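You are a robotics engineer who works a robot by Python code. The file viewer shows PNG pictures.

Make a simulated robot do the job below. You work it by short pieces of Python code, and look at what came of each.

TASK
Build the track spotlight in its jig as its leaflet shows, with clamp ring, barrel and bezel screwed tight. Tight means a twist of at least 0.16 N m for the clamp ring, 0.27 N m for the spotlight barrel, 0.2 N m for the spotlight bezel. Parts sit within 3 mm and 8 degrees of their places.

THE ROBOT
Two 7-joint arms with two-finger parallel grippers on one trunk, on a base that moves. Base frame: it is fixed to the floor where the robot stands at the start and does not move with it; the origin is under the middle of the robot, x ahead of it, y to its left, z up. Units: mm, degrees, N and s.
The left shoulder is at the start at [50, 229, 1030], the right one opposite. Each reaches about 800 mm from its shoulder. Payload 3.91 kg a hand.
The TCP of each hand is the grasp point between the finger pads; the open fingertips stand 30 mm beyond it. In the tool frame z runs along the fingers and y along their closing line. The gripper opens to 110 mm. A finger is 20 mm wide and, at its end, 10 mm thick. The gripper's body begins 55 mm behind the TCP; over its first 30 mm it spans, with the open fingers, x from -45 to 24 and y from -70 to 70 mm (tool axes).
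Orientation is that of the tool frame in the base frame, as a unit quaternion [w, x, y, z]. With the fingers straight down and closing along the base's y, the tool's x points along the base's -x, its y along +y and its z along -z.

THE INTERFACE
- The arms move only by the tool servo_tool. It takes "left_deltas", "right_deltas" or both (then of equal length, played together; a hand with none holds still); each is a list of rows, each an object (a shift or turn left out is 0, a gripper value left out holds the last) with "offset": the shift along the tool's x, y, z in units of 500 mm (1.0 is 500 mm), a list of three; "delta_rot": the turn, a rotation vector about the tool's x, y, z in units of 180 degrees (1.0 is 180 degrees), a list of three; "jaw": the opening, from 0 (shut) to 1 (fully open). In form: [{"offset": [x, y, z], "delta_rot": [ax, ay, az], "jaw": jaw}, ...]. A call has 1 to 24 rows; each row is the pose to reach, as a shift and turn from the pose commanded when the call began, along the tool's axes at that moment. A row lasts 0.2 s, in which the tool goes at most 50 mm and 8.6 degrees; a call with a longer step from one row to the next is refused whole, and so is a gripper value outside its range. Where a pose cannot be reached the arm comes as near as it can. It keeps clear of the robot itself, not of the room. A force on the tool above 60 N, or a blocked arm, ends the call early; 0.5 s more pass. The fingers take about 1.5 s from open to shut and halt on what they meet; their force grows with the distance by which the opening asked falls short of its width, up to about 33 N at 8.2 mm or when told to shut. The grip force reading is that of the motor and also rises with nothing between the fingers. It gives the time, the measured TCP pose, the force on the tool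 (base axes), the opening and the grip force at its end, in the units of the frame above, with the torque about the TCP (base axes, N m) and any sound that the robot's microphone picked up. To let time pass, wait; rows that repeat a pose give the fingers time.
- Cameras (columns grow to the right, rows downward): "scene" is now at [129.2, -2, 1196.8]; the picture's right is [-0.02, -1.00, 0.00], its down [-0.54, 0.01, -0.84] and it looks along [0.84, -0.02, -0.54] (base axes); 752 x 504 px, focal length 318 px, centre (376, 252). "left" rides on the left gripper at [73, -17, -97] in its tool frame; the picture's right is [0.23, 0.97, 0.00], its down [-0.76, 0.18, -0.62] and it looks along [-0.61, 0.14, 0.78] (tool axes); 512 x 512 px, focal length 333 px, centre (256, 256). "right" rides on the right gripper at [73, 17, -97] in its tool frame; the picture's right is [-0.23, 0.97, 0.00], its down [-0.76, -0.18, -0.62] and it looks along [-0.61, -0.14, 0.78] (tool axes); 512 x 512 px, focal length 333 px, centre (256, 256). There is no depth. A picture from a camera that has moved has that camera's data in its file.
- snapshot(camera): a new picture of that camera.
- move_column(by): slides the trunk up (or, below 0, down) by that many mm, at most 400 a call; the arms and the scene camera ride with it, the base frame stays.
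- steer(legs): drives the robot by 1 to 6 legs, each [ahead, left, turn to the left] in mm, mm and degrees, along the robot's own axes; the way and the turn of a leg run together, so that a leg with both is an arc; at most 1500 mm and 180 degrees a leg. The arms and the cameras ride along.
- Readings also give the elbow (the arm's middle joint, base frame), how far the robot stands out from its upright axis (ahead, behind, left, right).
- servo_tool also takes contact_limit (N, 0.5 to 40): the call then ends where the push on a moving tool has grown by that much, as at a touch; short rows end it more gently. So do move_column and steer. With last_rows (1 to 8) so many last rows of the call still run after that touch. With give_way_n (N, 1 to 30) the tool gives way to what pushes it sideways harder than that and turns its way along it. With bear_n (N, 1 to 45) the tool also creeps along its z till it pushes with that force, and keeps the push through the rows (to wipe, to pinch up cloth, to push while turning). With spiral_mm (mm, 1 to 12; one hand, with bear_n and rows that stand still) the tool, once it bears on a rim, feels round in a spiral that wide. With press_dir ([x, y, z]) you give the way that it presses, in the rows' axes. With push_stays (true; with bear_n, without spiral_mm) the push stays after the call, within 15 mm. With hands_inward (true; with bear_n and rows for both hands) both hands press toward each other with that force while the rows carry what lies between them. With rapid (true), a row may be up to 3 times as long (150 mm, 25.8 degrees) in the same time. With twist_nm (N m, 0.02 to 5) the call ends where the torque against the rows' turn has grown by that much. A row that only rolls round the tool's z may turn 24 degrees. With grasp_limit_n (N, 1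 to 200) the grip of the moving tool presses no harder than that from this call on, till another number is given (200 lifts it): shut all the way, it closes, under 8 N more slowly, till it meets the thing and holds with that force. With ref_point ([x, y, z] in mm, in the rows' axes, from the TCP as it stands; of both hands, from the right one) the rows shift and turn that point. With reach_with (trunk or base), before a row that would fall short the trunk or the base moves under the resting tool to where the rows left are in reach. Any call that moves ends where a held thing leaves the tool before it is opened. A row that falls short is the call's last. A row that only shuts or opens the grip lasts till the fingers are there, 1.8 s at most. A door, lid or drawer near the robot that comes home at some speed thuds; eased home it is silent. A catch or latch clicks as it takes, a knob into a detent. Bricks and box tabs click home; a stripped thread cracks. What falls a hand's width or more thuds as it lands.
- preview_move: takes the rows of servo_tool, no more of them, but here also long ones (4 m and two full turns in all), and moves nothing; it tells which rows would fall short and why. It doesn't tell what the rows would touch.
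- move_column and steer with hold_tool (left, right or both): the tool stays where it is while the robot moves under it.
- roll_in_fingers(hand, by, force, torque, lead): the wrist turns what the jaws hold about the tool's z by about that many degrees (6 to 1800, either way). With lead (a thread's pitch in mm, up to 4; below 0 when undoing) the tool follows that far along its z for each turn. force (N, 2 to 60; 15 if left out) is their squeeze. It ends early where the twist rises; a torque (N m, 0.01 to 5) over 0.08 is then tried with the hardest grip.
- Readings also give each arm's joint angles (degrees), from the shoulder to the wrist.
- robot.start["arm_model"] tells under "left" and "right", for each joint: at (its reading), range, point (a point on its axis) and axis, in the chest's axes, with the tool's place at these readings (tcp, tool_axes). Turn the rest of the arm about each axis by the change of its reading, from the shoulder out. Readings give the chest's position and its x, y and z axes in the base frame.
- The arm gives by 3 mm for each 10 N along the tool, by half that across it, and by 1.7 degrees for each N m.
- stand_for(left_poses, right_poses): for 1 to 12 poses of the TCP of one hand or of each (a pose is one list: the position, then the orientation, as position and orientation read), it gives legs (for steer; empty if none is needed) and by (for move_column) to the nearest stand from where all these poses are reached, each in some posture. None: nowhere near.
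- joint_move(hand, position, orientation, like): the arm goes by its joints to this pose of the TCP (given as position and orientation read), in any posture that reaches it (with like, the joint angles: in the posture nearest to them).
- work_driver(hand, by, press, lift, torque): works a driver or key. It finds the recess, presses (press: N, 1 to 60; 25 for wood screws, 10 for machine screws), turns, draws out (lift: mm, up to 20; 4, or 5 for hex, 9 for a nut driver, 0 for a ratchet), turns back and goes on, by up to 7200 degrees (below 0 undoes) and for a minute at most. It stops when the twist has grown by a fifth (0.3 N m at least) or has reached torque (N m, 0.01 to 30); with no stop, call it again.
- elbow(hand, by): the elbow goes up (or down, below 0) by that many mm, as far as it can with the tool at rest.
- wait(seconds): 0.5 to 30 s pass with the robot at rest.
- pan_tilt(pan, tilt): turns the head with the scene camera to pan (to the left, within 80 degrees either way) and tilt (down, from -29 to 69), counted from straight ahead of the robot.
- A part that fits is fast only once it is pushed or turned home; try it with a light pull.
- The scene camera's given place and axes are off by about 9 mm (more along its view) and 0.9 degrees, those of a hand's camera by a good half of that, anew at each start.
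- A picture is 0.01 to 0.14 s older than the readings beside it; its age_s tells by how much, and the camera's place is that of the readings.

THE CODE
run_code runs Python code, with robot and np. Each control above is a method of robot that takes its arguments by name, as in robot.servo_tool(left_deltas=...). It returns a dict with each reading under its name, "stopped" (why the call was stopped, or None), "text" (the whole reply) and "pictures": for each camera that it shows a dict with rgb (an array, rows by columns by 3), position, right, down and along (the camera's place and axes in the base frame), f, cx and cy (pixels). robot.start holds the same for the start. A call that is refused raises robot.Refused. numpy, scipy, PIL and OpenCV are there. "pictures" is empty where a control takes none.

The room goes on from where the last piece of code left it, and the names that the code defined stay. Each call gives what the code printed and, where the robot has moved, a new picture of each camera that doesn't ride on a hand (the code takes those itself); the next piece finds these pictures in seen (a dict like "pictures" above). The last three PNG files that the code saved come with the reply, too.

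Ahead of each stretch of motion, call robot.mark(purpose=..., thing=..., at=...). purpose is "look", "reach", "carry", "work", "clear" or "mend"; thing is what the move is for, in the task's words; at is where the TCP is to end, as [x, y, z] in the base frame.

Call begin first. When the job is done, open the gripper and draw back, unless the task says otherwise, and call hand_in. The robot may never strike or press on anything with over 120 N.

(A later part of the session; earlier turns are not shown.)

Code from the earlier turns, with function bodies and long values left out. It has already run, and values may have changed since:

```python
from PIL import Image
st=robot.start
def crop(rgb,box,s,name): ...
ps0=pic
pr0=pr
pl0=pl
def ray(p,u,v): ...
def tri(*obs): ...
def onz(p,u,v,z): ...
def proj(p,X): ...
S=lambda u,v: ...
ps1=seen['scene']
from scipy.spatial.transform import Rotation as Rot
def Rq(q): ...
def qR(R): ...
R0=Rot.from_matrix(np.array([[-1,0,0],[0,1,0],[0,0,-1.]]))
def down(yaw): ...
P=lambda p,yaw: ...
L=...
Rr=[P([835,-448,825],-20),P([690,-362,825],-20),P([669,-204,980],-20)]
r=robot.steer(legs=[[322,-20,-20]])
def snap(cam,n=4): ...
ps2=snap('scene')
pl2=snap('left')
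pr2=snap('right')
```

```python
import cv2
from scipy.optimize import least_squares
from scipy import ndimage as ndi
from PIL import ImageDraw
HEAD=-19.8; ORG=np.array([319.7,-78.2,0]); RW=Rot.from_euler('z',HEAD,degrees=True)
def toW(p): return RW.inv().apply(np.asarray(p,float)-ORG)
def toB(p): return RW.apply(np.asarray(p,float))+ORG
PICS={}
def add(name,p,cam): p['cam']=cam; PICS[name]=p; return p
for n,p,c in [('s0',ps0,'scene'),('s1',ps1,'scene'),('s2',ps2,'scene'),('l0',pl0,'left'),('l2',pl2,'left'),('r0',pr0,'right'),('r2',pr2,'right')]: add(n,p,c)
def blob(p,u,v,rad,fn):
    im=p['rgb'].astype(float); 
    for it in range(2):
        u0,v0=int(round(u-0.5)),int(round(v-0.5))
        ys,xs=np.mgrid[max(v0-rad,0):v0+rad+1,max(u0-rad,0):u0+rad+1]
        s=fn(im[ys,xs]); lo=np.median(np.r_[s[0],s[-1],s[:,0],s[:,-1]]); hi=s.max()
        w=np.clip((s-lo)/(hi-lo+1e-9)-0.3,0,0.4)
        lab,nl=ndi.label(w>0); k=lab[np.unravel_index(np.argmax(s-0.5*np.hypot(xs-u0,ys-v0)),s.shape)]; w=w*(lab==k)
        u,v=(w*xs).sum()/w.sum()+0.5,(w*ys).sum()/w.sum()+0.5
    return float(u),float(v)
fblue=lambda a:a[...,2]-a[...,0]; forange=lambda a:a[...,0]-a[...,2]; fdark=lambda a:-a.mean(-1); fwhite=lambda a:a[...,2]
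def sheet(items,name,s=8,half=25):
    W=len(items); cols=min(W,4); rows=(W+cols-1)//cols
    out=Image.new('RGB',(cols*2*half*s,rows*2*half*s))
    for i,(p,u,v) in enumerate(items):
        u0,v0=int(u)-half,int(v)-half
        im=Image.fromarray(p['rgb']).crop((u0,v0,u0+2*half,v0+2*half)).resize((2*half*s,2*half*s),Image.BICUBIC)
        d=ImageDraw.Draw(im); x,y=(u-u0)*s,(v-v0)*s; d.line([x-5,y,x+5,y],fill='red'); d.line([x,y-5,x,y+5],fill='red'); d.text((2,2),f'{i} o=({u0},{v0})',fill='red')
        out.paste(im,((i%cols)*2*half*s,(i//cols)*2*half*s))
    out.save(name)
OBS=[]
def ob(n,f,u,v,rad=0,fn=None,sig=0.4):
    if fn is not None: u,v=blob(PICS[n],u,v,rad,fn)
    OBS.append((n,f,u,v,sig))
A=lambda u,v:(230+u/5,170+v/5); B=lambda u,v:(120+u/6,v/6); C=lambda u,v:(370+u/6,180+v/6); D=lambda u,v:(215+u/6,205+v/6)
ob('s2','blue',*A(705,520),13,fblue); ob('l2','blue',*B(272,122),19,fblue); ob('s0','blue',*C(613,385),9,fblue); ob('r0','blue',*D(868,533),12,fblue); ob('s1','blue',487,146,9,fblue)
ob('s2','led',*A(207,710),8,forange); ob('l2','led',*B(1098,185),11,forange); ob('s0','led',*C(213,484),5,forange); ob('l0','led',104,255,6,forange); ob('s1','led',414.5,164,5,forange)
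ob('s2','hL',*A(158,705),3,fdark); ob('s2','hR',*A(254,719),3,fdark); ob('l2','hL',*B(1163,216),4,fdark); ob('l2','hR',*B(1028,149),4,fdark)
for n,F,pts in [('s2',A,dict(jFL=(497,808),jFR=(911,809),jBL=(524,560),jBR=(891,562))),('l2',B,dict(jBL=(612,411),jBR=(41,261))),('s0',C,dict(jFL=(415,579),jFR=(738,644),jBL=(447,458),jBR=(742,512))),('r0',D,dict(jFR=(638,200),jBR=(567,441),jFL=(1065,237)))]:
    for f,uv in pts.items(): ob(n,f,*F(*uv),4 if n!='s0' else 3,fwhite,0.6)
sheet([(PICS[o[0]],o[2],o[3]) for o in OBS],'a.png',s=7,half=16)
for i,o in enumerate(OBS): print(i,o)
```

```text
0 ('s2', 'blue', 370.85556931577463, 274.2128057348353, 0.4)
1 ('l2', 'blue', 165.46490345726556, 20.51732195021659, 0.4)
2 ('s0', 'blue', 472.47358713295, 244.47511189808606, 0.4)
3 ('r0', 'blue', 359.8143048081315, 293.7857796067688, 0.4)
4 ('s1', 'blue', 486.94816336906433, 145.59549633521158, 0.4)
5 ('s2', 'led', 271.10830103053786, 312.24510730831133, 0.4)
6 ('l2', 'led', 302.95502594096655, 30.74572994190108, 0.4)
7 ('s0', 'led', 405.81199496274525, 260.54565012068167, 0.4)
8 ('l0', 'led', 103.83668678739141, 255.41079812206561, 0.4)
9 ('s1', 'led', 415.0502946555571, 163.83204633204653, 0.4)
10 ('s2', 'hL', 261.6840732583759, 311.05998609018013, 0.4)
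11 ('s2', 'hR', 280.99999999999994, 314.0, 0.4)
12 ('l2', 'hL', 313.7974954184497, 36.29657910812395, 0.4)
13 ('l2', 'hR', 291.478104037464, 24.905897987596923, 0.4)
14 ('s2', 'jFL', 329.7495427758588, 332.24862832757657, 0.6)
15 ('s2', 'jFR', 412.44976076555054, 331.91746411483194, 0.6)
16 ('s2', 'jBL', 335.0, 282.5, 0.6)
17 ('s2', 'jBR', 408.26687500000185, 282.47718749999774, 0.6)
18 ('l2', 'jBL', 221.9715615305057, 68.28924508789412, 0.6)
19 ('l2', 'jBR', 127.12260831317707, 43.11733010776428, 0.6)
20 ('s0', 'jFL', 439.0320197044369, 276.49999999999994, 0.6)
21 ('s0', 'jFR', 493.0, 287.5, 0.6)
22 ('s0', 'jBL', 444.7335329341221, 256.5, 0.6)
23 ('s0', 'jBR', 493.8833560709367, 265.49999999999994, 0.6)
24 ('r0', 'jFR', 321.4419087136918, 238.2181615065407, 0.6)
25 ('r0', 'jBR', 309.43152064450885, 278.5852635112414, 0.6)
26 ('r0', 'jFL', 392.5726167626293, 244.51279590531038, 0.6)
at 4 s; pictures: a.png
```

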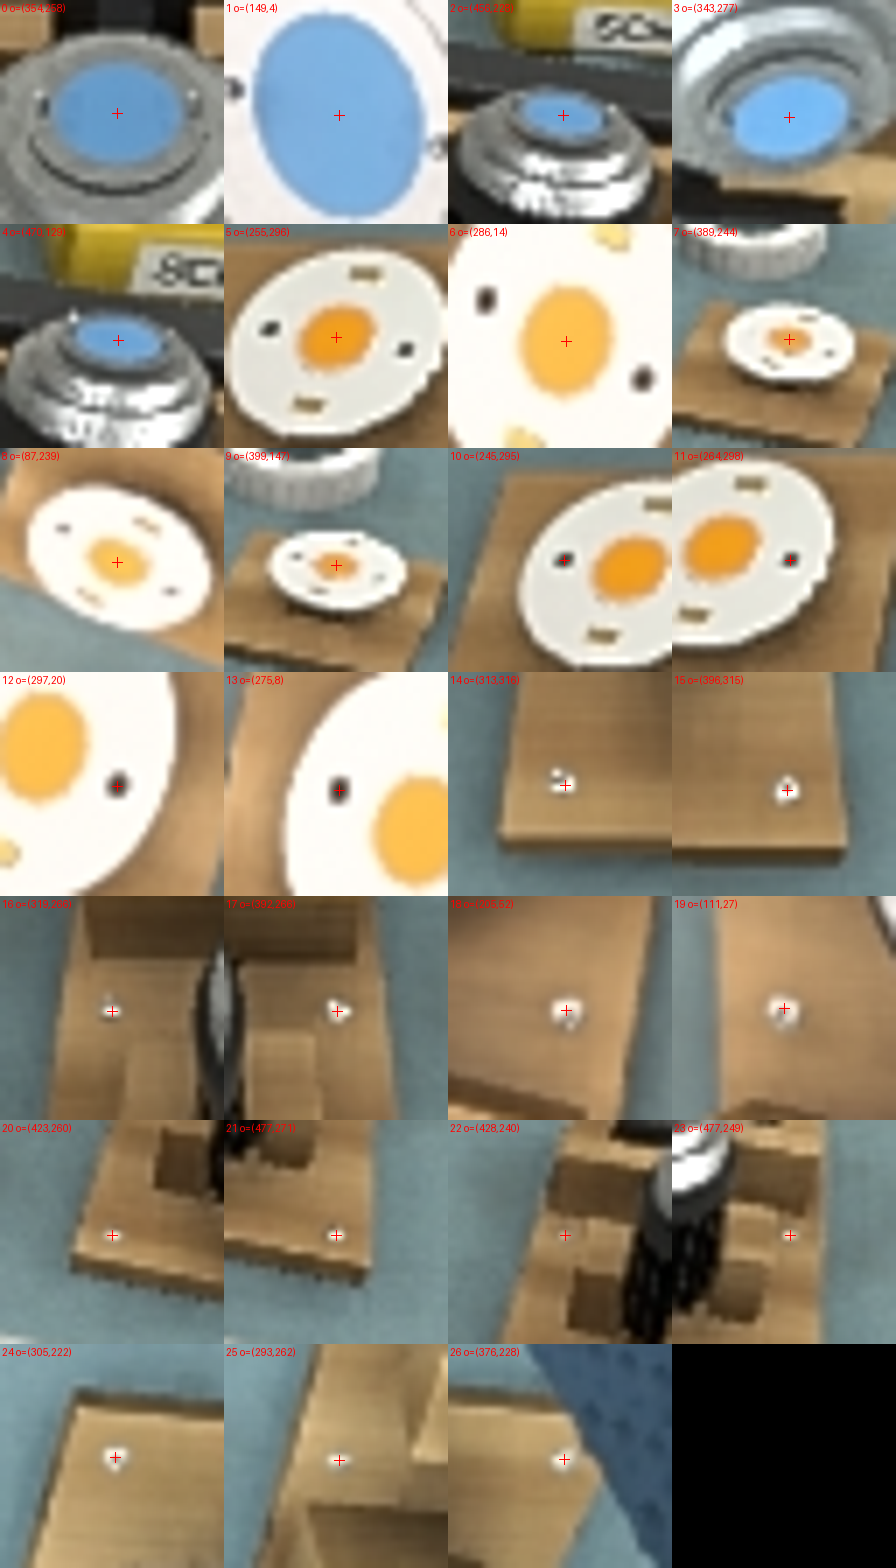

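```python
CAMS=['scene','left','right']
CAL={c:np.zeros(6) for c in CAMS}; PTS={}; CIR={}; EDG=[]; PERR={}
def fix(p,cal=None,pe=None):
    if cal is None: cal=CAL[p['cam']]
    M=np.array([p['right'],p['down'],p['along']],float).T
    U,_,Vt=np.linalg.svd(M); M=U@Vt
    e=cal if pe is None else cal+pe
    M2=M@Rot.from_rotvec(np.radians(e[3:])).as_matrix()
    q=dict(p); q['position']=np.array(p['position'])+M@e[:3]; q['right'],q['down'],q['along']=M2.T
    return q
def FP(n): return fix(PICS[n],pe=PERR.get(n))
def circ(c,n=72,a0=0,a1=360):
    a=np.radians(np.linspace(a0,a1,n,endpoint=False)+HEAD)
    return np.c_[c[0]+c[3]*np.cos(a),c[1]+c[3]*np.sin(a),np.full(n,c[2])]
def cres(p,c,uv):
    d=np.array(p['along'])+np.outer((uv[:,0]-p['cx'])/p['f'],p['right'])+np.outer((uv[:,1]-p['cy'])/p['f'],p['down'])
    X=p['position']+d*((c[2]-p['position'][2])/d[:,2])[:,None]
    a=np.arctan2(X[:,1]-c[1],X[:,0]-c[0])
    Y=np.c_[c[0]+c[3]*np.cos(a),c[1]+c[3]*np.sin(a),np.full(len(a),c[2])]
    T=np.c_[-np.sin(a),np.cos(a),0*a]*0.1
    y=proj(p,Y); t=proj(p,Y+T)-y; t/=np.linalg.norm(t,axis=1)[:,None]
    e=uv-y
    return e[:,0]*t[:,1]-e[:,1]*t[:,0]
def findedge(p,c,a0=0,a1=360,n=48,w=2.5,fn=None,sign=0,thr=6):
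    X=circ(c,n,a0,a1); y=proj(p,X); c2=list(c); y2=proj(p,circ(c,n,a0+0.5,a1+0.5)); t=y2-y; t/=np.linalg.norm(t,axis=1)[:,None]
    nrm=np.c_[t[:,1],-t[:,0]]; cc=proj(p,np.array(c[:3])); nrm*=np.sign(((y-cc)*nrm).sum(1))[:,None]
    im=p['rgb'].astype(float); s=np.arange(-w-1,w+1.01,0.1); out=[]
    ch=[fn(im)] if fn else [im[...,k] for k in range(3)]
    ch=[ndi.gaussian_filter(x,0.5) for x in ch]
    for yi,ni in zip(y,nrm):
        q=yi+s[:,None]*ni
        if q.min()<1 or q[:,0].max()>im.shape[1]-1 or q[:,1].max()>im.shape[0]-1: continue
        pr_=np.array([ndi.map_coordinates(x,[q[:,1]-0.5,q[:,0]-0.5],order=1) for x in ch])
        g=ndi.gaussian_filter1d(pr_,5,axis=1,order=1,mode='nearest')*10
        g=np.linalg.norm(g,axis=0)/np.sqrt(len(ch)) if sign==0 else g.mean(0)*sign
        k=np.argmax(g[10:-10])+10
        if g[k]>thr and 10<k<len(s)-11: out.append(q[k])
    return np.array(out).reshape(-1,2)
def edge(n,cn,**k):
    global EDG
    uv=findedge(FP(n),CIR[cn],**k); key=(n,cn,k.get('a0',0))
    EDG=[e for e in EDG if e[3]!=key]+[(n,cn,uv,key)]; return len(uv)
EXTRA=[]
def solve(verbose=True):
    for f in sorted({o[1] for o in OBS}):
        if f not in PTS:
            oo=[(FP(o[0]),o[2],o[3]) for o in OBS if o[1]==f]
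            PTS[f]=tri(*oo)[0] if len(oo)>1 else onz(*oo[0],800)
    pn=sorted({o[1] for o in OBS}); cn=sorted({e[1] for e in EDG}); names=sorted({o[0] for o in OBS}|{e[0] for e in EDG})
    x0=np.concatenate([CAL[c] for c in CAMS]+[PERR.get(n,np.zeros(6)) for n in names]+[PTS[f] for f in pn]+[CIR[c] for c in cn])
    def un(x):
        cal={c:x[6*i:6*i+6] for i,c in enumerate(CAMS)}; k=18
        pe={n:x[k+6*i:k+6*i+6] for i,n in enumerate(names)}; k+=6*len(names)
        pt={f:x[k+3*i:k+3*i+3] for i,f in enumerate(pn)}; k+=3*len(pn)
        ci={c:x[k+4*i:k+4*i+4] for i,c in enumerate(cn)}
        return cal,pe,pt,ci
    def rob(r): return np.sign(r)*np.sqrt(2*(np.sqrt(1+r*r/2)-1)*2)
    def res(x):
        cal,pe,pt,ci=un(x); ps={n:fix(PICS[n],cal[PICS[n]['cam']],pe[n]) for n in names}; r=[]
        for c in CAMS: r.append(cal[c]/(np.array([5,5,7,.55,.55,.55])*(1 if c=='scene' else 0.58)))
        for n in names:
            k=(2.5 if PICS[n]['cam']=='scene' else 1)*(2 if n in('s0','s1','l0','r0') else 1)
            r.append(pe[n]/(np.array([.35,.35,.35,.06,.06,.06])*k))
        for n,f,u,v,sg in OBS: r.append(rob((proj(ps[n],pt[f])-[u,v])/sg))
        for n,c,uv,_ in EDG:
            if len(uv): r.append(rob(cres(ps[n],ci[c],uv)/0.4)*0.5)
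        for fn in EXTRA: r.append(np.atleast_1d(fn(cal,pt,ci)))
        r.append((x-x0)*1e-3)
        return np.concatenate(r)
    s=least_squares(res,x0,method='lm'); cal,pe,pt,ci=un(s.x)
    sd=un(np.sqrt(np.diag(np.linalg.inv(s.jac.T@s.jac))))
    CAL.update(cal);PERR.update(pe);PTS.update(pt);CIR.update(ci)
    if verbose:
        print('cost',s.cost,len(s.fun))
        for c in CAMS: print(c,cal[c].round(2),sd[0][c].round(2))
        for f in pn: print(f,toW(pt[f]).round(1),sd[2][f].round(1))
        for c in cn: print(c,toW(ci[c][:3]).round(1),'dia',round(2*ci[c][3],1),sd[3][c].round(1))
def draw(n,box,s,name,cs=None,pts=True,p=None):
    p=FP(n) if p is None else p
    im=Image.fromarray(p['rgb']).crop(box); im=im.resize((int(im.width*s),int(im.height*s)),Image.BICUBIC); d=ImageDraw.Draw(im)
    for c in (CIR.values() if cs is None else cs):
        for x,y in (proj(p,circ(c,60))-box[:2])*s: d.ellipse([x-1,y-1,x+1,y+1],fill='red')
    if pts:
        for e in EDG:
            if e[0]==n:
                for x,y in (e[2]-box[:2])*s: d.ellipse([x-1,y-1,x+1,y+1],fill='lime')
    im.save(name)
solve()
```

```text
cost 13.111863412627457 186
scene [ 0.52 -4.19 22.89  0.35 -0.11 -0.1 ] [3.06 3.1  3.17 0.34 0.32 0.34]
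left [-2.61 -0.61  1.06  0.13  0.27 -0.48] [2.35 2.47 3.06 0.27 0.25 0.22]
right [ 2.78  0.89 -5.01 -0.09  0.37  0.04] [2.36 2.36 3.3  0.27 0.27 0.29]
blue [369.5   7.8 874.1] [2.9 2.3 3.5]
hL [352.7 143.5 822.5] [3.2 2.8 3.9]
hR [349.  118.9 821.7] [3.1 2.7 3.9]
jBL [404.   58.2 814.4] [3.2 2.6 4.1]
jBR [405.  -42.2 813. ] [3.1 2.4 4.2]
jFL [329.6  57.7 812.9] [3.3 2.5 4.2]
jFR [330.2 -42.5 812.7] [3.2 2.3 4.4]
led [350.8 131.3 822.6] [3.2 2.7 3.6]
at 4 s; pictures: none, as the robot has not moved
```

```python
def mk(name,obs,dia):
    x,e=tri(*[(FP(n),u,v) for n,u,v in obs]); CIR[name]=np.r_[x,dia/2]; print(name,toW(x).round(1),e)
CIR['blue']=np.r_[PTS['blue'],11.0]; CIR['board']=np.r_[PTS['led'],20.0]
mk('ringO',[('s2',*A(160,490)),('l2',*B(1128,680)),('l0',110,290.5)],52)
CIR['ringI']=np.r_[CIR['ringO'][:3],16.]
mk('bezO',[('s2',*A(1186,422)),('l2',78/2,136/2),('r2',819/2,179/2),('r0',*D(200,568))],66)
CIR['bezI']=np.r_[CIR['bezO'][:3],25.]
mk('barT',[('s2',*A(130,100)),('l2',604/2,457/2)],54)
mk('reflO',[('s2',*A(427,105)),('l2',466/2,441/2)],50)
mk('lens',[('s2',*A(1170,138)),('l2',79/2,361/2),('r2',750/2,433/2),('s0',*C(1040,314))],50)
draw('s2',(230,170,500,350),5,'a.png'); draw('l2',(0,0,350,260),4,'b.png'); draw('r2',(340,30,512,250),4,'c.png')
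```

```text
ringO [425.7 163.1 817.6] [1.06, 0.48, 0.63]
bezO [ 447.2 -129.   824.7] [0.25, 0.62, 0.86, 0.03]
barT [553.5 193.7 859.7] [0.67, 0.67]
reflO [573.5 104.6 843.4] [1.06, 1.06]
lens [ 595.9 -155.9  811.1] [2.64, 2.26, 3.03, 2.64]
at 4 s; pictures: a.png, b.png, c.png
```

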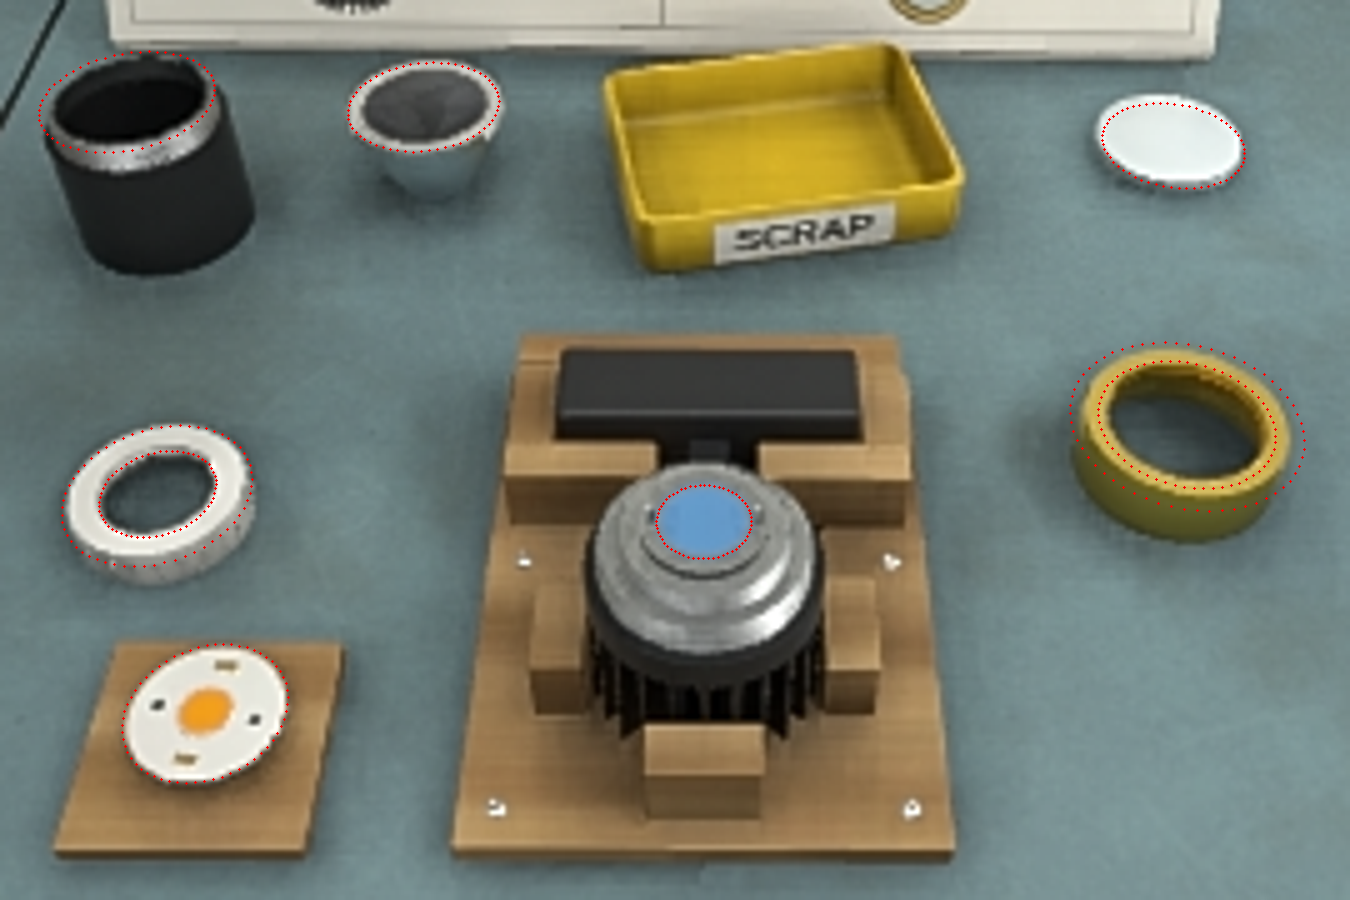

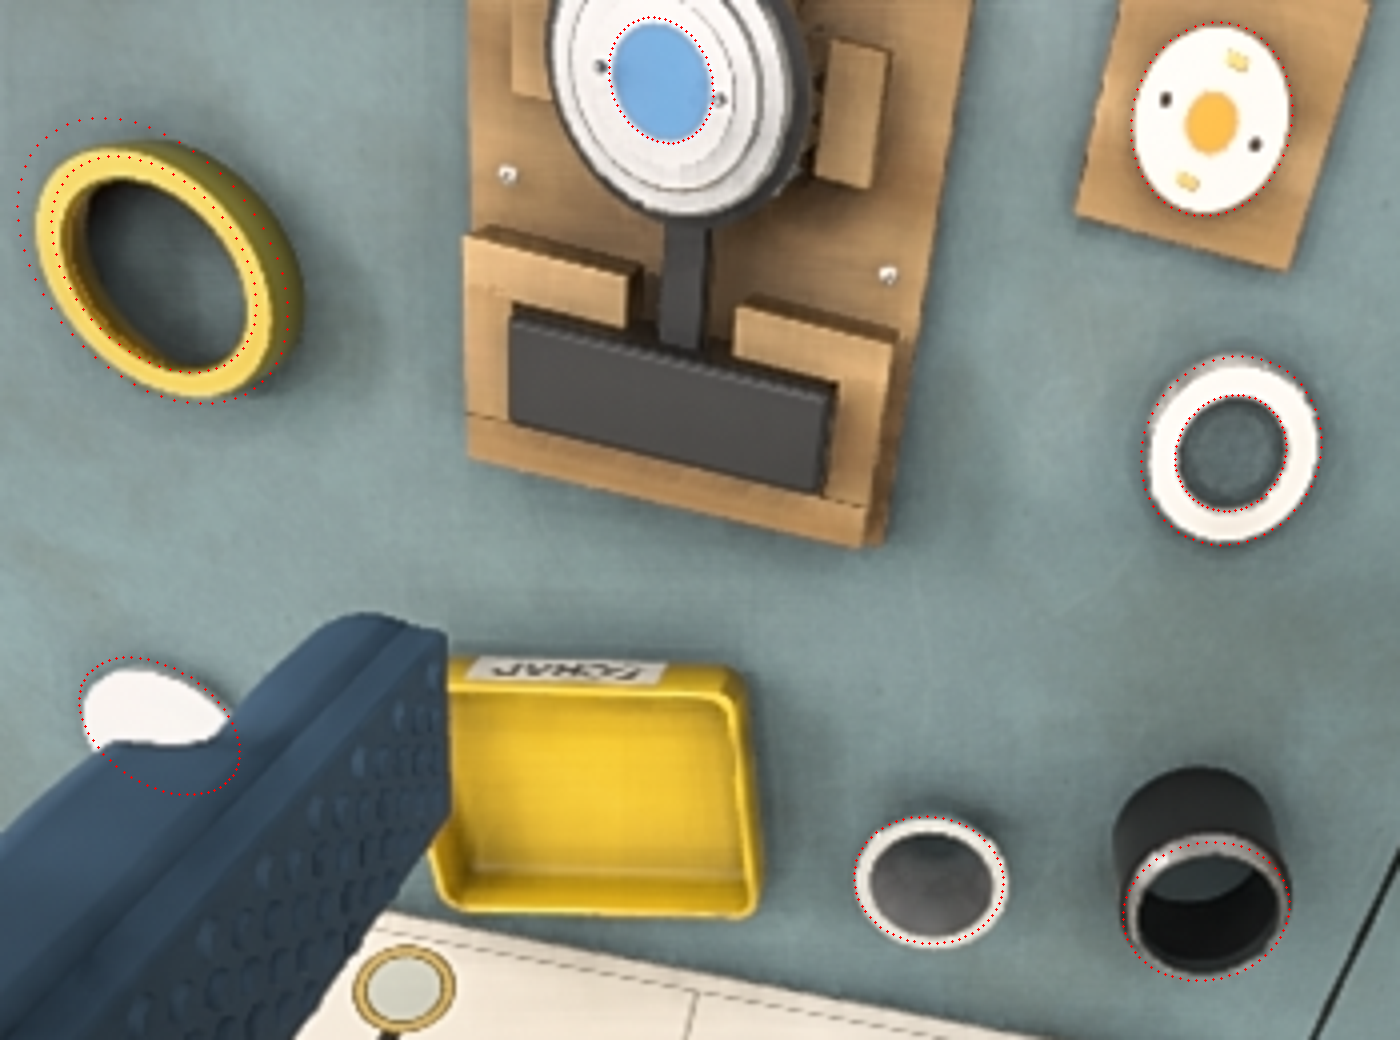

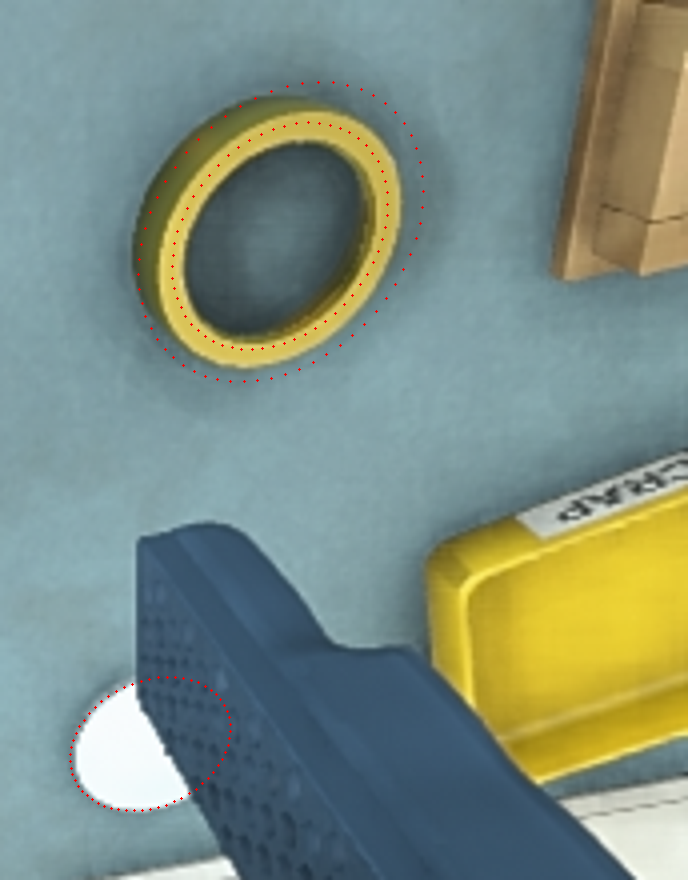

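```python
CIR['bezO'][3]=28.3; CIR['bezI'][3]=21.7; CIR['ringO'][3]=25; CIR['blue'][3]=10.5; CIR['board'][3]=19.6; CIR['reflO'][3]=25.5; CIR['lens'][3]=24.5
CIR['reflI']=np.r_[CIR['reflO'][:3],20.5]
fy=lambda a:a[...,0]
for it in range(2):
    for n in('s2','l2','r0'): edge(n,'blue',fn=fblue,sign=-1)
    for n in('s2','l2','l0'): edge(n,'board',fn=fwhite,sign=-1); edge(n,'ringI',fn=fy,sign=1,w=1.5)
    for n in('s2','l2','r2','r0'): edge(n,'bezO',fn=fy,sign=-1); edge(n,'bezI',fn=fy,sign=1)
    for n in('s2','l2'): edge(n,'reflO',fn=fy,sign=-1,w=2); edge(n,'reflI',fn=fy,sign=1,w=2)
    solve(it==1)
def grid(p,box,s):
    im=Image.fromarray(p['rgb']).crop(box); im=im.resize((im.width*s,im.height*s),Image.BICUBIC); d=ImageDraw.Draw(im)
    for x in range((box[0]//10+1)*10,box[2],10): d.line([(x-box[0])*s,0,(x-box[0])*s,8],fill='red'); d.text(((x-box[0])*s+2,8),str(x),fill='red')
    for y in range((box[1]//10+1)*10,box[3],10): d.line([0,(y-box[1])*s,8,(y-box[1])*s],fill='red'); d.text((10,(y-box[1])*s-4),str(y),fill='red')
    return im
def side(ims,name):
    o=Image.new('RGB',(sum(i.width for i in ims),max(i.height for i in ims))); x=0
    for i in ims: o.paste(i,(x,0)); x+=i.width
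    o.save(name)
side([grid(pl0,(60,140,130,230),9),grid(pl0,(355,205,425,295),9)],'a.png')
side([grid(pr2,(85,205,155,295),9),grid(pr2,(360,145,430,235),9)],'b.png')
```

```text
cost 52.350031524273106 1234
scene [-0.87 -4.44 24.26  0.22 -0.14 -0.34] [2.35 2.4  2.65 0.23 0.23 0.22]
left [-2.81 -1.39  2.6   0.12  0.42 -0.3 ] [2.21 2.2  2.7  0.21 0.19 0.17]
right [ 2.31  2.26 -5.97  0.02  0.58 -0.  ] [1.98 2.1  2.51 0.21 0.22 0.19]
blue [369.2   9.5 873.7] [2.4 2.2 2.8]
hL [352.6 145.  820.6] [2.7 2.5 3.1]
hR [348.9 120.4 820.1] [2.7 2.5 3.1]
jBL [403.7  59.7 813.5] [2.7 2.4 3.2]
jBR [404.5 -40.4 812.7] [2.5 2.2 3.1]
jFL [328.7  59.  813. ] [2.9 2.3 3.5]
jFR [330.1 -40.9 812.2] [2.7 2.2 3.5]
led [350.8 132.8 821. ] [2.7 2.5 2.9]
bezI [ 448.9 -127.3  823.5] dia 45.2 [2.5 2.  3.  0.1]
bezO [ 448.9 -127.3  823.5] dia 57.3 [2.5 2.  3.  0.1]
blue [369.4   9.5 873.8] dia 20.6 [2.4 2.1 2.8 0.1]
board [350.8 132.8 820.1] dia 38.5 [2.7 2.5 2.9 0.1]
reflI [575.8 107.  839.9] dia 41.6 [3.3 2.5 3.2 0.2]
reflO [575.5 107.  840. ] dia 51.8 [3.3 2.5 3.3 0.2]
ringI [425.7 164.9 815.9] dia 31.0 [2.9 2.6 3.  0.1]
at 4 s; pictures: a.png, b.png
```

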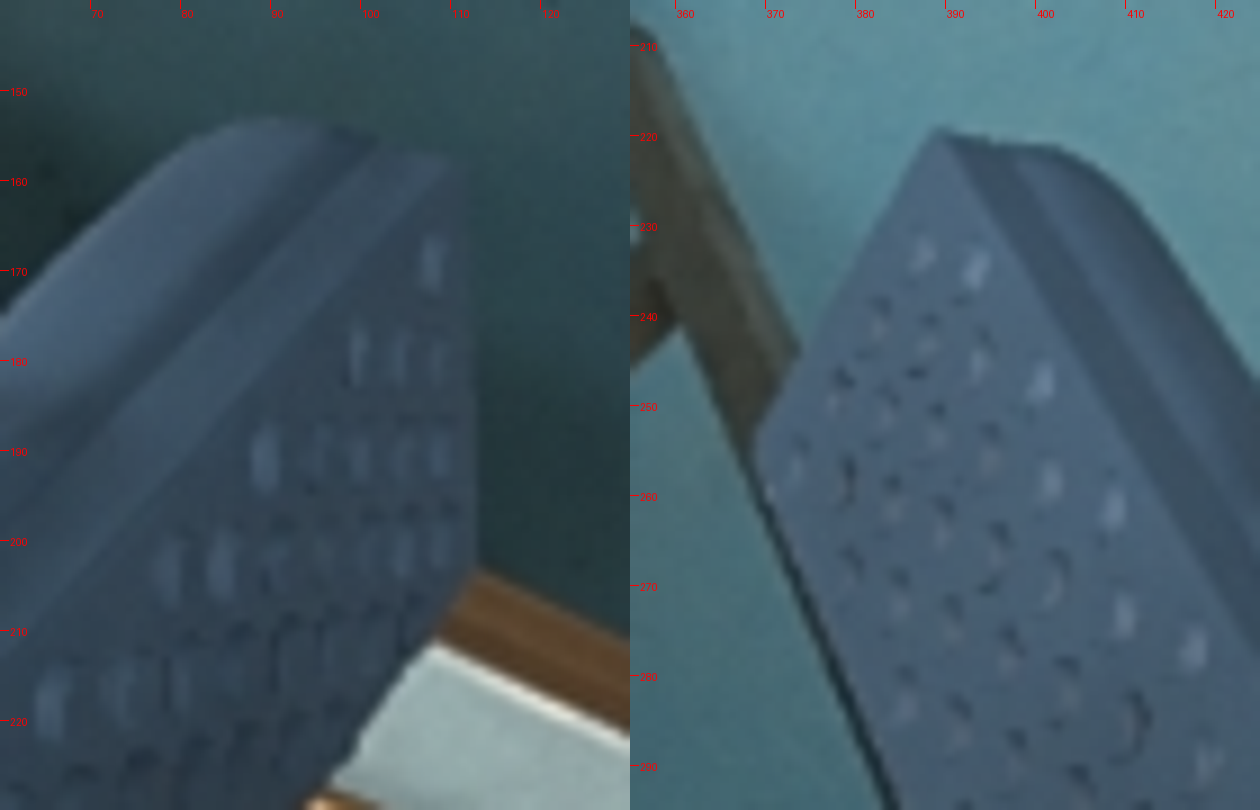

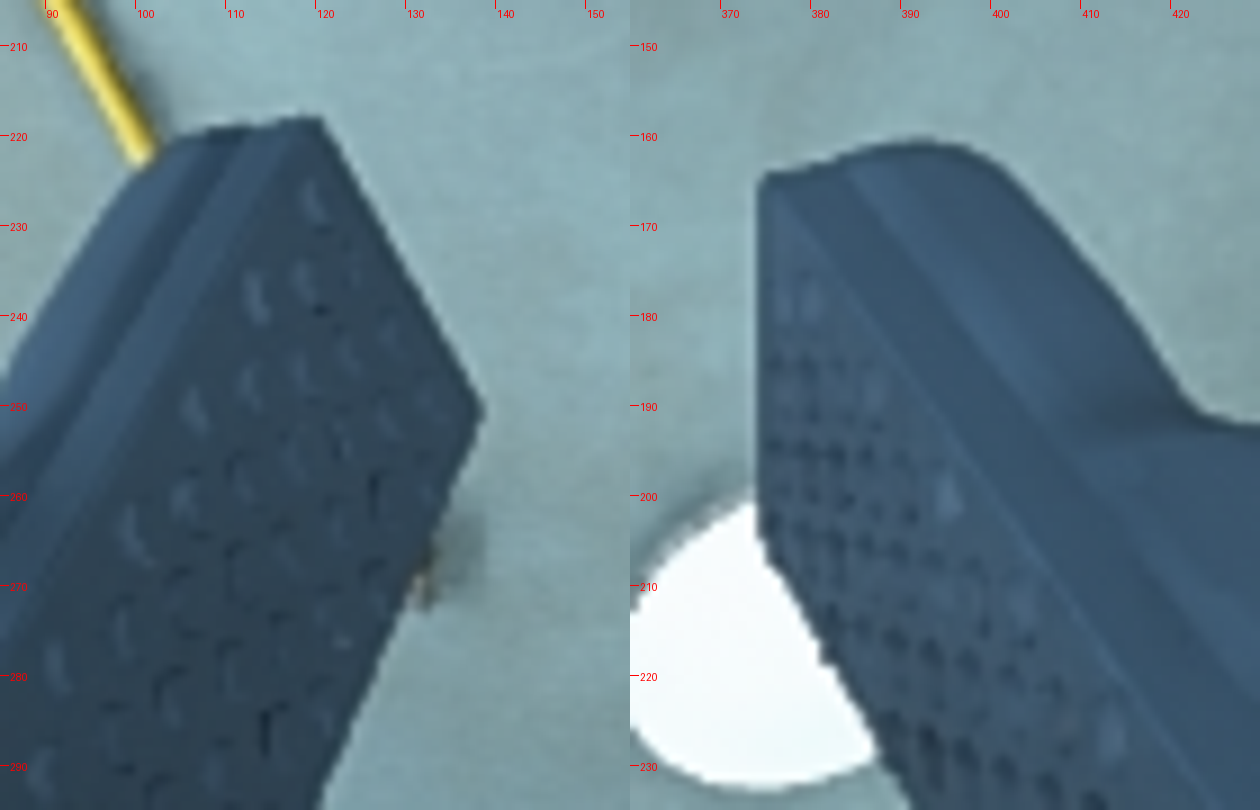

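```python
def intool(p,pos,q):
    R=Rq(q).inv(); o=dict(p); o['position']=R.apply(np.array(p['position'])-np.array(pos))
    for k in('right','down','along'): o[k]=R.apply(np.array(p[k]))
    return o
TC={'left':intool(pl2,r['left_position'],r['left_orientation']),'right':intool(pr2,r['right_position'],r['right_orientation'])}
for h in TC: print(h,{k:TC[h][k] for k in('position','right','down','along')})
print({k:intool(pl0,st['left_position'],st['left_orientation'])[k] for k in('position','right','down','along')})
print({k:intool(pr0,st['right_position'],st['right_orientation'])[k] for k in('position','right','down','along')})
TIP={'left':np.array([[111.8,157.8],[112.8,203.5],[389.2,218.9],[368.5,254.5]]),'right':np.array([[120.5,217.8],[138.8,250.8],[374.2,164.3],[374.2,205.3]])}
def tips(a,w=55,z=30): return np.array([[a,-w,z],[-a,-w,z],[a,w,z],[-a,w,z]])
for h in TC:
    print(h,proj(TC[h],tips(10)).round(1).tolist(),proj(fix(TC[h]),tips(10)).round(1).tolist())
    def f(x):
        cal=CAL[h].copy(); cal[:3]=x[:3]
        return (proj(fix(TC[h],cal),tips(x[3]))-TIP[h]).ravel()
    s=least_squares(f,[0,0,0,10]); print(s.x,s.fun, CAL[h])
```

```text
left {'position': array([ 72.257, -15.4  , -97.1  ]), 'right': array([0.228, 0.974, 0.001]), 'down': array([-0.762,  0.179, -0.623]), 'along': array([-0.606,  0.141,  0.782])}
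right {'position': array([ 72.217,  18.215, -95.264]), 'right': array([-0.226,  0.974, -0.   ]), 'down': array([-0.761, -0.177, -0.624]), 'along': array([-0.608, -0.141,  0.781])}
{'position': array([ 74.339, -16.651, -97.149]), 'right': array([ 0.226,  0.974, -0.   ]), 'down': array([-0.764,  0.177, -0.621]), 'along': array([-0.605,  0.14 ,  0.784])}
{'position': array([ 72.134,  16.656, -99.934]), 'right': array([-0.226,  0.974, -0.003]), 'down': array([-0.761, -0.179, -0.623]), 'along': array([-0.607, -0.139,  0.782])}
left [[122.8, 157.9], [123.5, 201.5], [379.1, 212.7], [360.2, 247.8]] [[125.1, 159.3], [125.2, 203.6], [385.2, 216.6], [365.2, 251.9]]
[-1.256 -3.005 11.149  9.617] [-0.105  0.041  0.122 -0.081 -0.045 -0.075  0.041  0.122] [-2.81  -1.386  2.603  0.118  0.415 -0.301]
right [[125.5, 215.3], [145.0, 250.5], [383.2, 160.8], [382.9, 204.5]] [[121.7, 211.8], [140.6, 246.1], [368.2, 159.9], [368.9, 201.8]]
[ 1.443 -0.416 -1.636  9.518] [-0.227 -0.289  0.153 -0.138 -0.031  0.337  0.118  0.042] [ 2.309  2.26  -5.97   0.016  0.579 -0.002]
at 4 s; pictures: none, as the robot has not moved
```

```python
def mkM(s):
    M=np.array([[s*0.227,0.974,0],[-0.762,s*0.178,-0.6228],[-0.6065,s*0.1405,0.7822]]).T
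    U,_,Vt=np.linalg.svd(M); return U@Vt
MOUNT={'left':(np.array([73,-17,-97.]),mkM(1)),'right':(np.array([73,17,-97.]),mkM(-1))}
def camat(h,pos,R,base=None):
    t,M=MOUNT[h]; p=dict(base) if base is not None else dict(f=332.8,cx=256.,cy=256.)
    p['cam']=h; p['position']=np.asarray(pos,float)+R.apply(t); p['right'],p['down'],p['along']=(R.as_matrix()@M).T; p['tool']=(np.asarray(pos,float),R); return p
def fuse(h,p,rd):
    t,M=MOUNT[h]; R1=Rq(rd[h+'_orientation']); Mc=np.array([p['right'],p['down'],p['along']]).T
    R2=Rot.from_matrix(Mc@M.T); R=Rot.concatenate([R1,R2]).mean()
    a=np.array(rd[h+'_position']); b=np.array(p['position'])-R.apply(t)
    q=camat(h,(a+b)/2,R,p); q['raw']=(a,b); return q
for n,h,p,rd in [('l0','left',pl0,st),('l2','left',pl2,r),('r0','right',pr0,st),('r2','right',pr2,r)]: PICS[n]=fuse(h,p,rd)
TCAM={h:camat(h,[0,0,0],Rot.identity()) for h in MOUNT}
TIPOBS=[('left',110.,TIP['left']),('right',110.2,TIP['right'])]
def tipres(cal,pt,ci):
    return np.concatenate([((proj(fix(TCAM[h],cal[h]),tips(9.57,w/2))-uv)/0.5).ravel() for h,w,uv in TIPOBS])
EXTRA[:]=[tipres]
import inspect
src='''
def solve(verbose=True,only=None):
    for f in sorted({o[1] for o in OBS}):
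        if f not in PTS:
            oo=[(FP(o[0]),o[2],o[3]) for o in OBS if o[1]==f]
            PTS[f]=tri(*oo)[0] if len(oo)>1 else onz(*oo[0],810)
    pn=sorted({o[1] for o in OBS}); cn=sorted({e[1] for e in EDG}); names=sorted({o[0] for o in OBS}|{e[0] for e in EDG})
    x0=np.concatenate([CAL[c] for c in CAMS]+[PERR.get(n,np.zeros(6)) for n in names]+[PTS[f] for f in pn]+[CIR[c] for c in cn])
    def un(x):
        cal={c:x[6*i:6*i+6] for i,c in enumerate(CAMS)}; k=18
        pe={n:x[k+6*i:k+6*i+6] for i,n in enumerate(names)}; k+=6*len(names)
        pt={f:x[k+3*i:k+3*i+3] for i,f in enumerate(pn)}; k+=3*len(pn)
        ci={c:x[k+4*i:k+4*i+4] for i,c in enumerate(cn)}
        return cal,pe,pt,ci
    def rob(r): return np.sign(r)*np.sqrt(2*(np.sqrt(1+r*r/2)-1)*2)
    def res(x):
        cal,pe,pt,ci=un(x); ps={n:fix(PICS[n],cal[PICS[n]['cam']],pe[n]) for n in names}; r=[]
        for c in CAMS: r.append(cal[c]/(np.array([5,5,18,.55,.55,.55])*(1 if c=='scene' else 0.58)))
        for n in names:
            k=(1.6 if PICS[n]['cam']=='scene' else 1)
            r.append(pe[n]/(np.array([.75,.75,.75,.09,.09,.09])*k))
        for n,f,u,v,sg in OBS: r.append(rob((proj(ps[n],pt[f])-[u,v])/sg))
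        for n,c,uv,_ in EDG:
            if len(uv): r.append(rob(cres(ps[n],ci[c],uv)/0.4)*0.5)
        for fn in EXTRA: r.append(np.atleast_1d(fn(cal,pt,ci)))
        r.append((x-x0)*1e-3)
        return np.concatenate(r)
    s=least_squares(res,x0,method='trf',max_nfev=12,ftol=1e-5); cal,pe,pt,ci=un(s.x)
    sd=un(np.sqrt(np.diag(np.linalg.inv(s.jac.T@s.jac))))
    CAL.update(cal);PERR.update(pe);PTS.update(pt);CIR.update(ci)
    if verbose:
        print('cost',s.cost,len(s.fun))
        for c in CAMS: print(c,cal[c].round(2),sd[0][c].round(2))
        for f in pn:
            if only is None or f in only: print(f,toW(pt[f]).round(1),sd[2][f].round(1))
        for c in cn:
            if only is None or c in only: print(c,toW(ci[c][:3]).round(1),'dia',round(2*ci[c][3],1),sd[3][c].round(1))
'''
exec(src); solve()
print(tipres(CAL,None,None).round(1))
for n in PERR: print(n,PERR[n].round(2))
# table height from base corners
print('plate corners',toW(tri((FP('s2'),*A(343,645)),(FP('l2'),*B(1215,408)))[0]))
print('scrap etc on z', [toW(onz(FP('s2'),*A(455,858),z)) for z in (800,805)])
```

```text
cost 46.331561756763115 1250
scene [-3.85 -1.29 31.19  0.11  0.05 -0.35] [1.56 1.81 1.4  0.19 0.18 0.17]
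left [ 0.78 -1.39 11.79  0.41  0.21 -0.31] [0.42 0.4  0.25 0.16 0.15 0.09]
right [ 2.56 -1.16 -0.28 -0.11  0.67  0.07] [0.54 0.46 0.29 0.17 0.18 0.1 ]
blue [372.   11.1 865.4] [0.9 0.8 1.3]
hL [355.5 146.9 811.9] [1.1 1.  1.7]
hR [351.7 122.2 811.5] [1.1 0.9 1.7]
jBL [406.5  61.2 805. ] [1.3 1.  1.9]
jBR [407.  -39.2 804.6] [1.2 0.9 1.7]
jFL [331.1  60.6 804.9] [1.7 1.  2.3]
jFR [332.6 -39.6 804. ] [1.5 1.  2.2]
led [353.6 134.6 812.4] [1.1 0.9 1.4]
bezI [ 451.2 -126.4  815.8] dia 45.4 [1.1 0.9 1.5 0.1]
bezO [ 451.3 -126.4  815.7] dia 57.6 [1.1 0.9 1.5 0.1]
blue [372.2  11.1 865.5] dia 20.7 [0.9 0.7 1.2 0.1]
board [353.7 134.6 811.5] dia 38.6 [1.  0.9 1.3 0.1]
reflI [578.7 108.2 831.5] dia 41.6 [1.8 1.  1.9 0.2]
reflO [578.3 108.2 831.7] dia 51.7 [1.8 1.  1.9 0.2]
ringI [428.8 166.6 807.1] dia 31.0 [1.2 1.  1.5 0.1]
[-0.3  0.5  0.3 -0.2 -0.3 -0.4  0.4  0.1 -0.5 -0.3  0.5  0.2 -0.2  0.1
  0.2 -0.2]
l0 [ 0.25 -0.12  0.06  0.01  0.04  0.  ]
l2 [-0.62 -0.18 -0.21  0.03 -0.05  0.  ]
r0 [ 0.46 -0.04  0.04  0.01  0.06 -0.  ]
s0 [ 0.02  0.21 -0.02 -0.04  0.    0.  ]
s1 [-0.2   0.02  0.07 -0.01 -0.03 -0.01]
s2 [-0.04 -0.3   0.08  0.05  0.03 -0.02]
r2 [ 0.03  0.35  0.08 -0.03  0.    0.02]
plate corners [385.542 139.299 794.639]
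scrap etc on z [array([321.073,  70.403, 800.   ]), array([318.475,  69.482, 805.   ])]
at 4 s; pictures: none, as the robot has not moved
```

```python
from scipy.spatial.transform import Slerp
CMD={}; JAW={'left':1.0,'right':1.0}; LAST={}
CMD['left']=(PICS['l2']['tool'][0].copy(),down(HEAD)); CMD['right']=(PICS['r2']['tool'][0].copy(),down(HEAD))
print(toW(CMD['left'][0]),toW(CMD['right'][0]),(PICS['l2']['tool'][1]*down(HEAD).inv()).as_rotvec(degrees=True),(PICS['r2']['tool'][1]*down(HEAD).inv()).as_rotvec(degrees=True))
def DW(yaw): return down(HEAD+yaw)
def yawW(R): return float(((R*DW(0).inv()).as_rotvec(degrees=True))[2])
def rows_from(h,poses,jaws=None):
    p0,R0_=CMD[h]; rows=[]
    for i,(p,R) in enumerate(poses):
        row={'offset':(R0_.inv().apply(p-p0)/500).tolist(),'delta_rot':((R0_.inv()*R).as_rotvec(degrees=True)/180).tolist()}
        if jaws is not None and jaws[i] is not None: row['jaw']=float(np.clip(jaws[i],0,1))
        rows.append(row)
    return rows
def path(h,wps,R1=None,step=35,dang=7,blend=25,n=None,rot_span=(0,1),ease=True):
    p0,R0_=CMD[h]; P_=[p0]+[toB(w) for w in wps]; pts=[P_[0]]
    for i in range(1,len(P_)-1):
        a,b,c=P_[i-1],P_[i],P_[i+1]; la,lc=np.linalg.norm(b-a),np.linalg.norm(c-b)
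        b1=b+(a-b)/la*min(blend,la*0.49); b2=b+(c-b)/lc*min(blend,lc*0.49)
        for t in np.linspace(0,1,12): pts.append((1-t)**2*b1+2*t*(1-t)*b+t*t*b2)
    pts.append(P_[-1]); pts=np.array(pts); s=np.r_[0,np.cumsum(np.linalg.norm(np.diff(pts,axis=0),axis=1)+1e-9)]
    R1=R0_ if R1 is None else R1; ang=(R0_.inv()*R1).magnitude()*180/np.pi
    k=1.28 if ease else 1
    if n is None: n=int(max(2,np.ceil(k*s[-1]/step),np.ceil(k*ang/dang/(rot_span[1]-rot_span[0]))))
    t=np.arange(1,n+1)/n
    if ease: t=0.5*t+0.5*(3*t*t-2*t**3)
    sl=Slerp([0,1],Rot.concatenate([R0_,R1]))
    return [(np.array([np.interp(x*s[-1],s,pts[:,j]) for j in range(3)]),sl(float(np.clip((x-rot_span[0])/(rot_span[1]-rot_span[0]),0,1)))) for x in t]
def report(h,r):
    p=np.array(r[h+'_position']); R=Rq(r[h+'_orientation'])
    print(h,'W',toW(p).round(1),'err',RW.inv().apply(p-CMD[h][0]).round(1),'yaw',round(yawW(R),1),'roterr',RW.inv().apply((R*CMD[h][1].inv()).as_rotvec(degrees=True)).round(2),'F',RW.inv().apply(r[h+'_ft_force']).round(1),'T',r[h+'_wrist_torque'],'w',r[h+'_width'],'g',r[h+'_gripper_force'],'j',r[h+'_joint angles'],'t',r['time_s'],'stop',r['stopped'])
    known=('time_s','left_','right_','trunk','robot x','stands','chest','head')
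    for l in r['text'].split('\n'):
        if not l.startswith(known): print('   >>',l)
def run(h,poses,jaws=None,**kw):
    rows=rows_from(h,poses,jaws); r=robot.servo_tool(**{h+'_deltas':rows},**kw); LAST['r']=r
    if jaws is not None:
        jj=[j for j in jaws if j is not None]
        if jj: JAW[h]=jj[-1]
    CMD[h]=poses[-1]; report(h,r)
    if r['stopped'] or 'bear_n' in kw: CMD[h]=(np.array(r[h+'_position']),Rq(r[h+'_orientation']))
    return r
def prev(h,poses): print(robot.preview_move(**{h+'_deltas':rows_from(h,poses)})['text'])
def shot(name,h,n=3):
    p=snap(h,n); q=fuse(h,p,LAST['r']); PICS[name]=q
    print(name,'raw-cmd',[RW.inv().apply(x-CMD[h][0]).round(1) for x in q['raw']]); return q
ps=path('left',[[353.7,134.6,960],[353.7,134.6,885]],DW(-8.7),step=38,blend=60)
print(len(ps)); prev('left',ps)
for tgt,y in [([372,11,900],0),([372,11,1000],0),([429,167,830],0),([556,195,860],0),([578,108,850],0)]:
    prev('left',[(toB(tgt),DW(y))])
for tgt,y in [([372,11,980],0),([598,-155,826],0),([451,-126,830],0)]:
    prev('right',[(toB(tgt),DW(y))])
```

```text
[ 404.44    98.571 1126.948] [ 414.047 -279.444 1074.162] [-0.001  0.003  0.018] [-0.012  0.078 -0.102]
9
every row is in reach
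every row is in reach
every row is in reach
every row is in reach
every row is in reach
every row is in reach
right hand would fall short: row 1 (row 1: joint 1, 2 at its end (1 is at the shoulder); short by 118.0 mm and 0.0 degrees; the last pose is in reach with the trunk moved by 100.0 mm; with reach_with the robot looks for a place from which the rows are in reach)
right hand would fall short: row 1 (row 1: joint 1, 2 at its end (1 is at the shoulder); short by 114.0 mm and 0.0 degrees; another posture of the arm reaches the last pose; with reach_with the robot looks for a place from which the rows are in reach)
right hand would fall short: row 1 (row 1: joint 1, 2 at its end (1 is at the shoulder); short by 20.0 mm and 0.0 degrees; another posture of the arm reaches the last pose; with reach_with the robot looks for a place from which the rows are in reach)
at 4 s; pictures: scene
```

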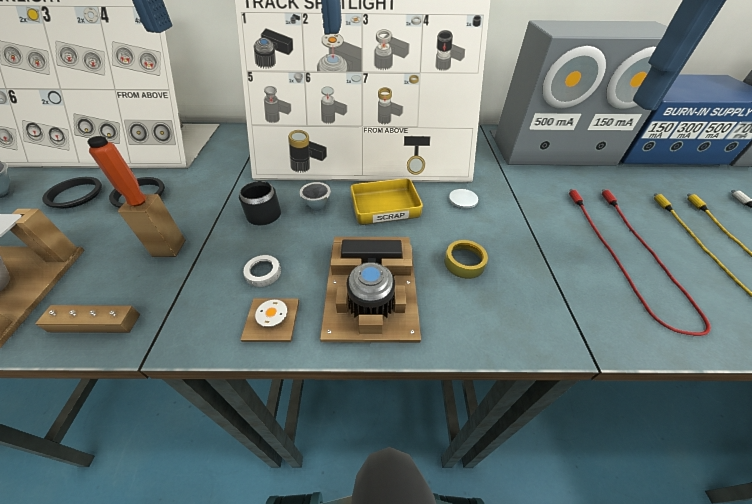

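```python
robot.mark(purpose='reach',thing='LED board',at=toB([353.7,134.6,839]).round(1).tolist())
r=run('left',ps,list(np.linspace(0.9,0.52,len(ps))))
p=shot('l3','left'); add('s3',snap('scene'),'scene')
draw('l3',(0,0,512,330),2.6,'a.png')
crop(PICS['s3']['rgb'],(300,10,370,75),12,'b.png')
```

```text
left W [351.  134.1 884.4] err [-2.7 -0.5 -0.6] yaw -8.9 roterr [-0.01  0.11 -0.21] F [-0.4 -1.1  0.1] T [-0.01, 0.01, 0.03] w 57.4 g 0.2 j [106.2, 42.5, -99.0, 124.1, -78.9, 85.1, -108.6] t 6.0 stop None
   >> left joints allow a turn about the tool's z of: [60.0, -300.0]
l3 raw-cmd [array([-2.7, -0.5, -0.6]), array([-2.6, -0.2, -0.2])]
at 6 s; pictures: scene, a.png, b.png
```

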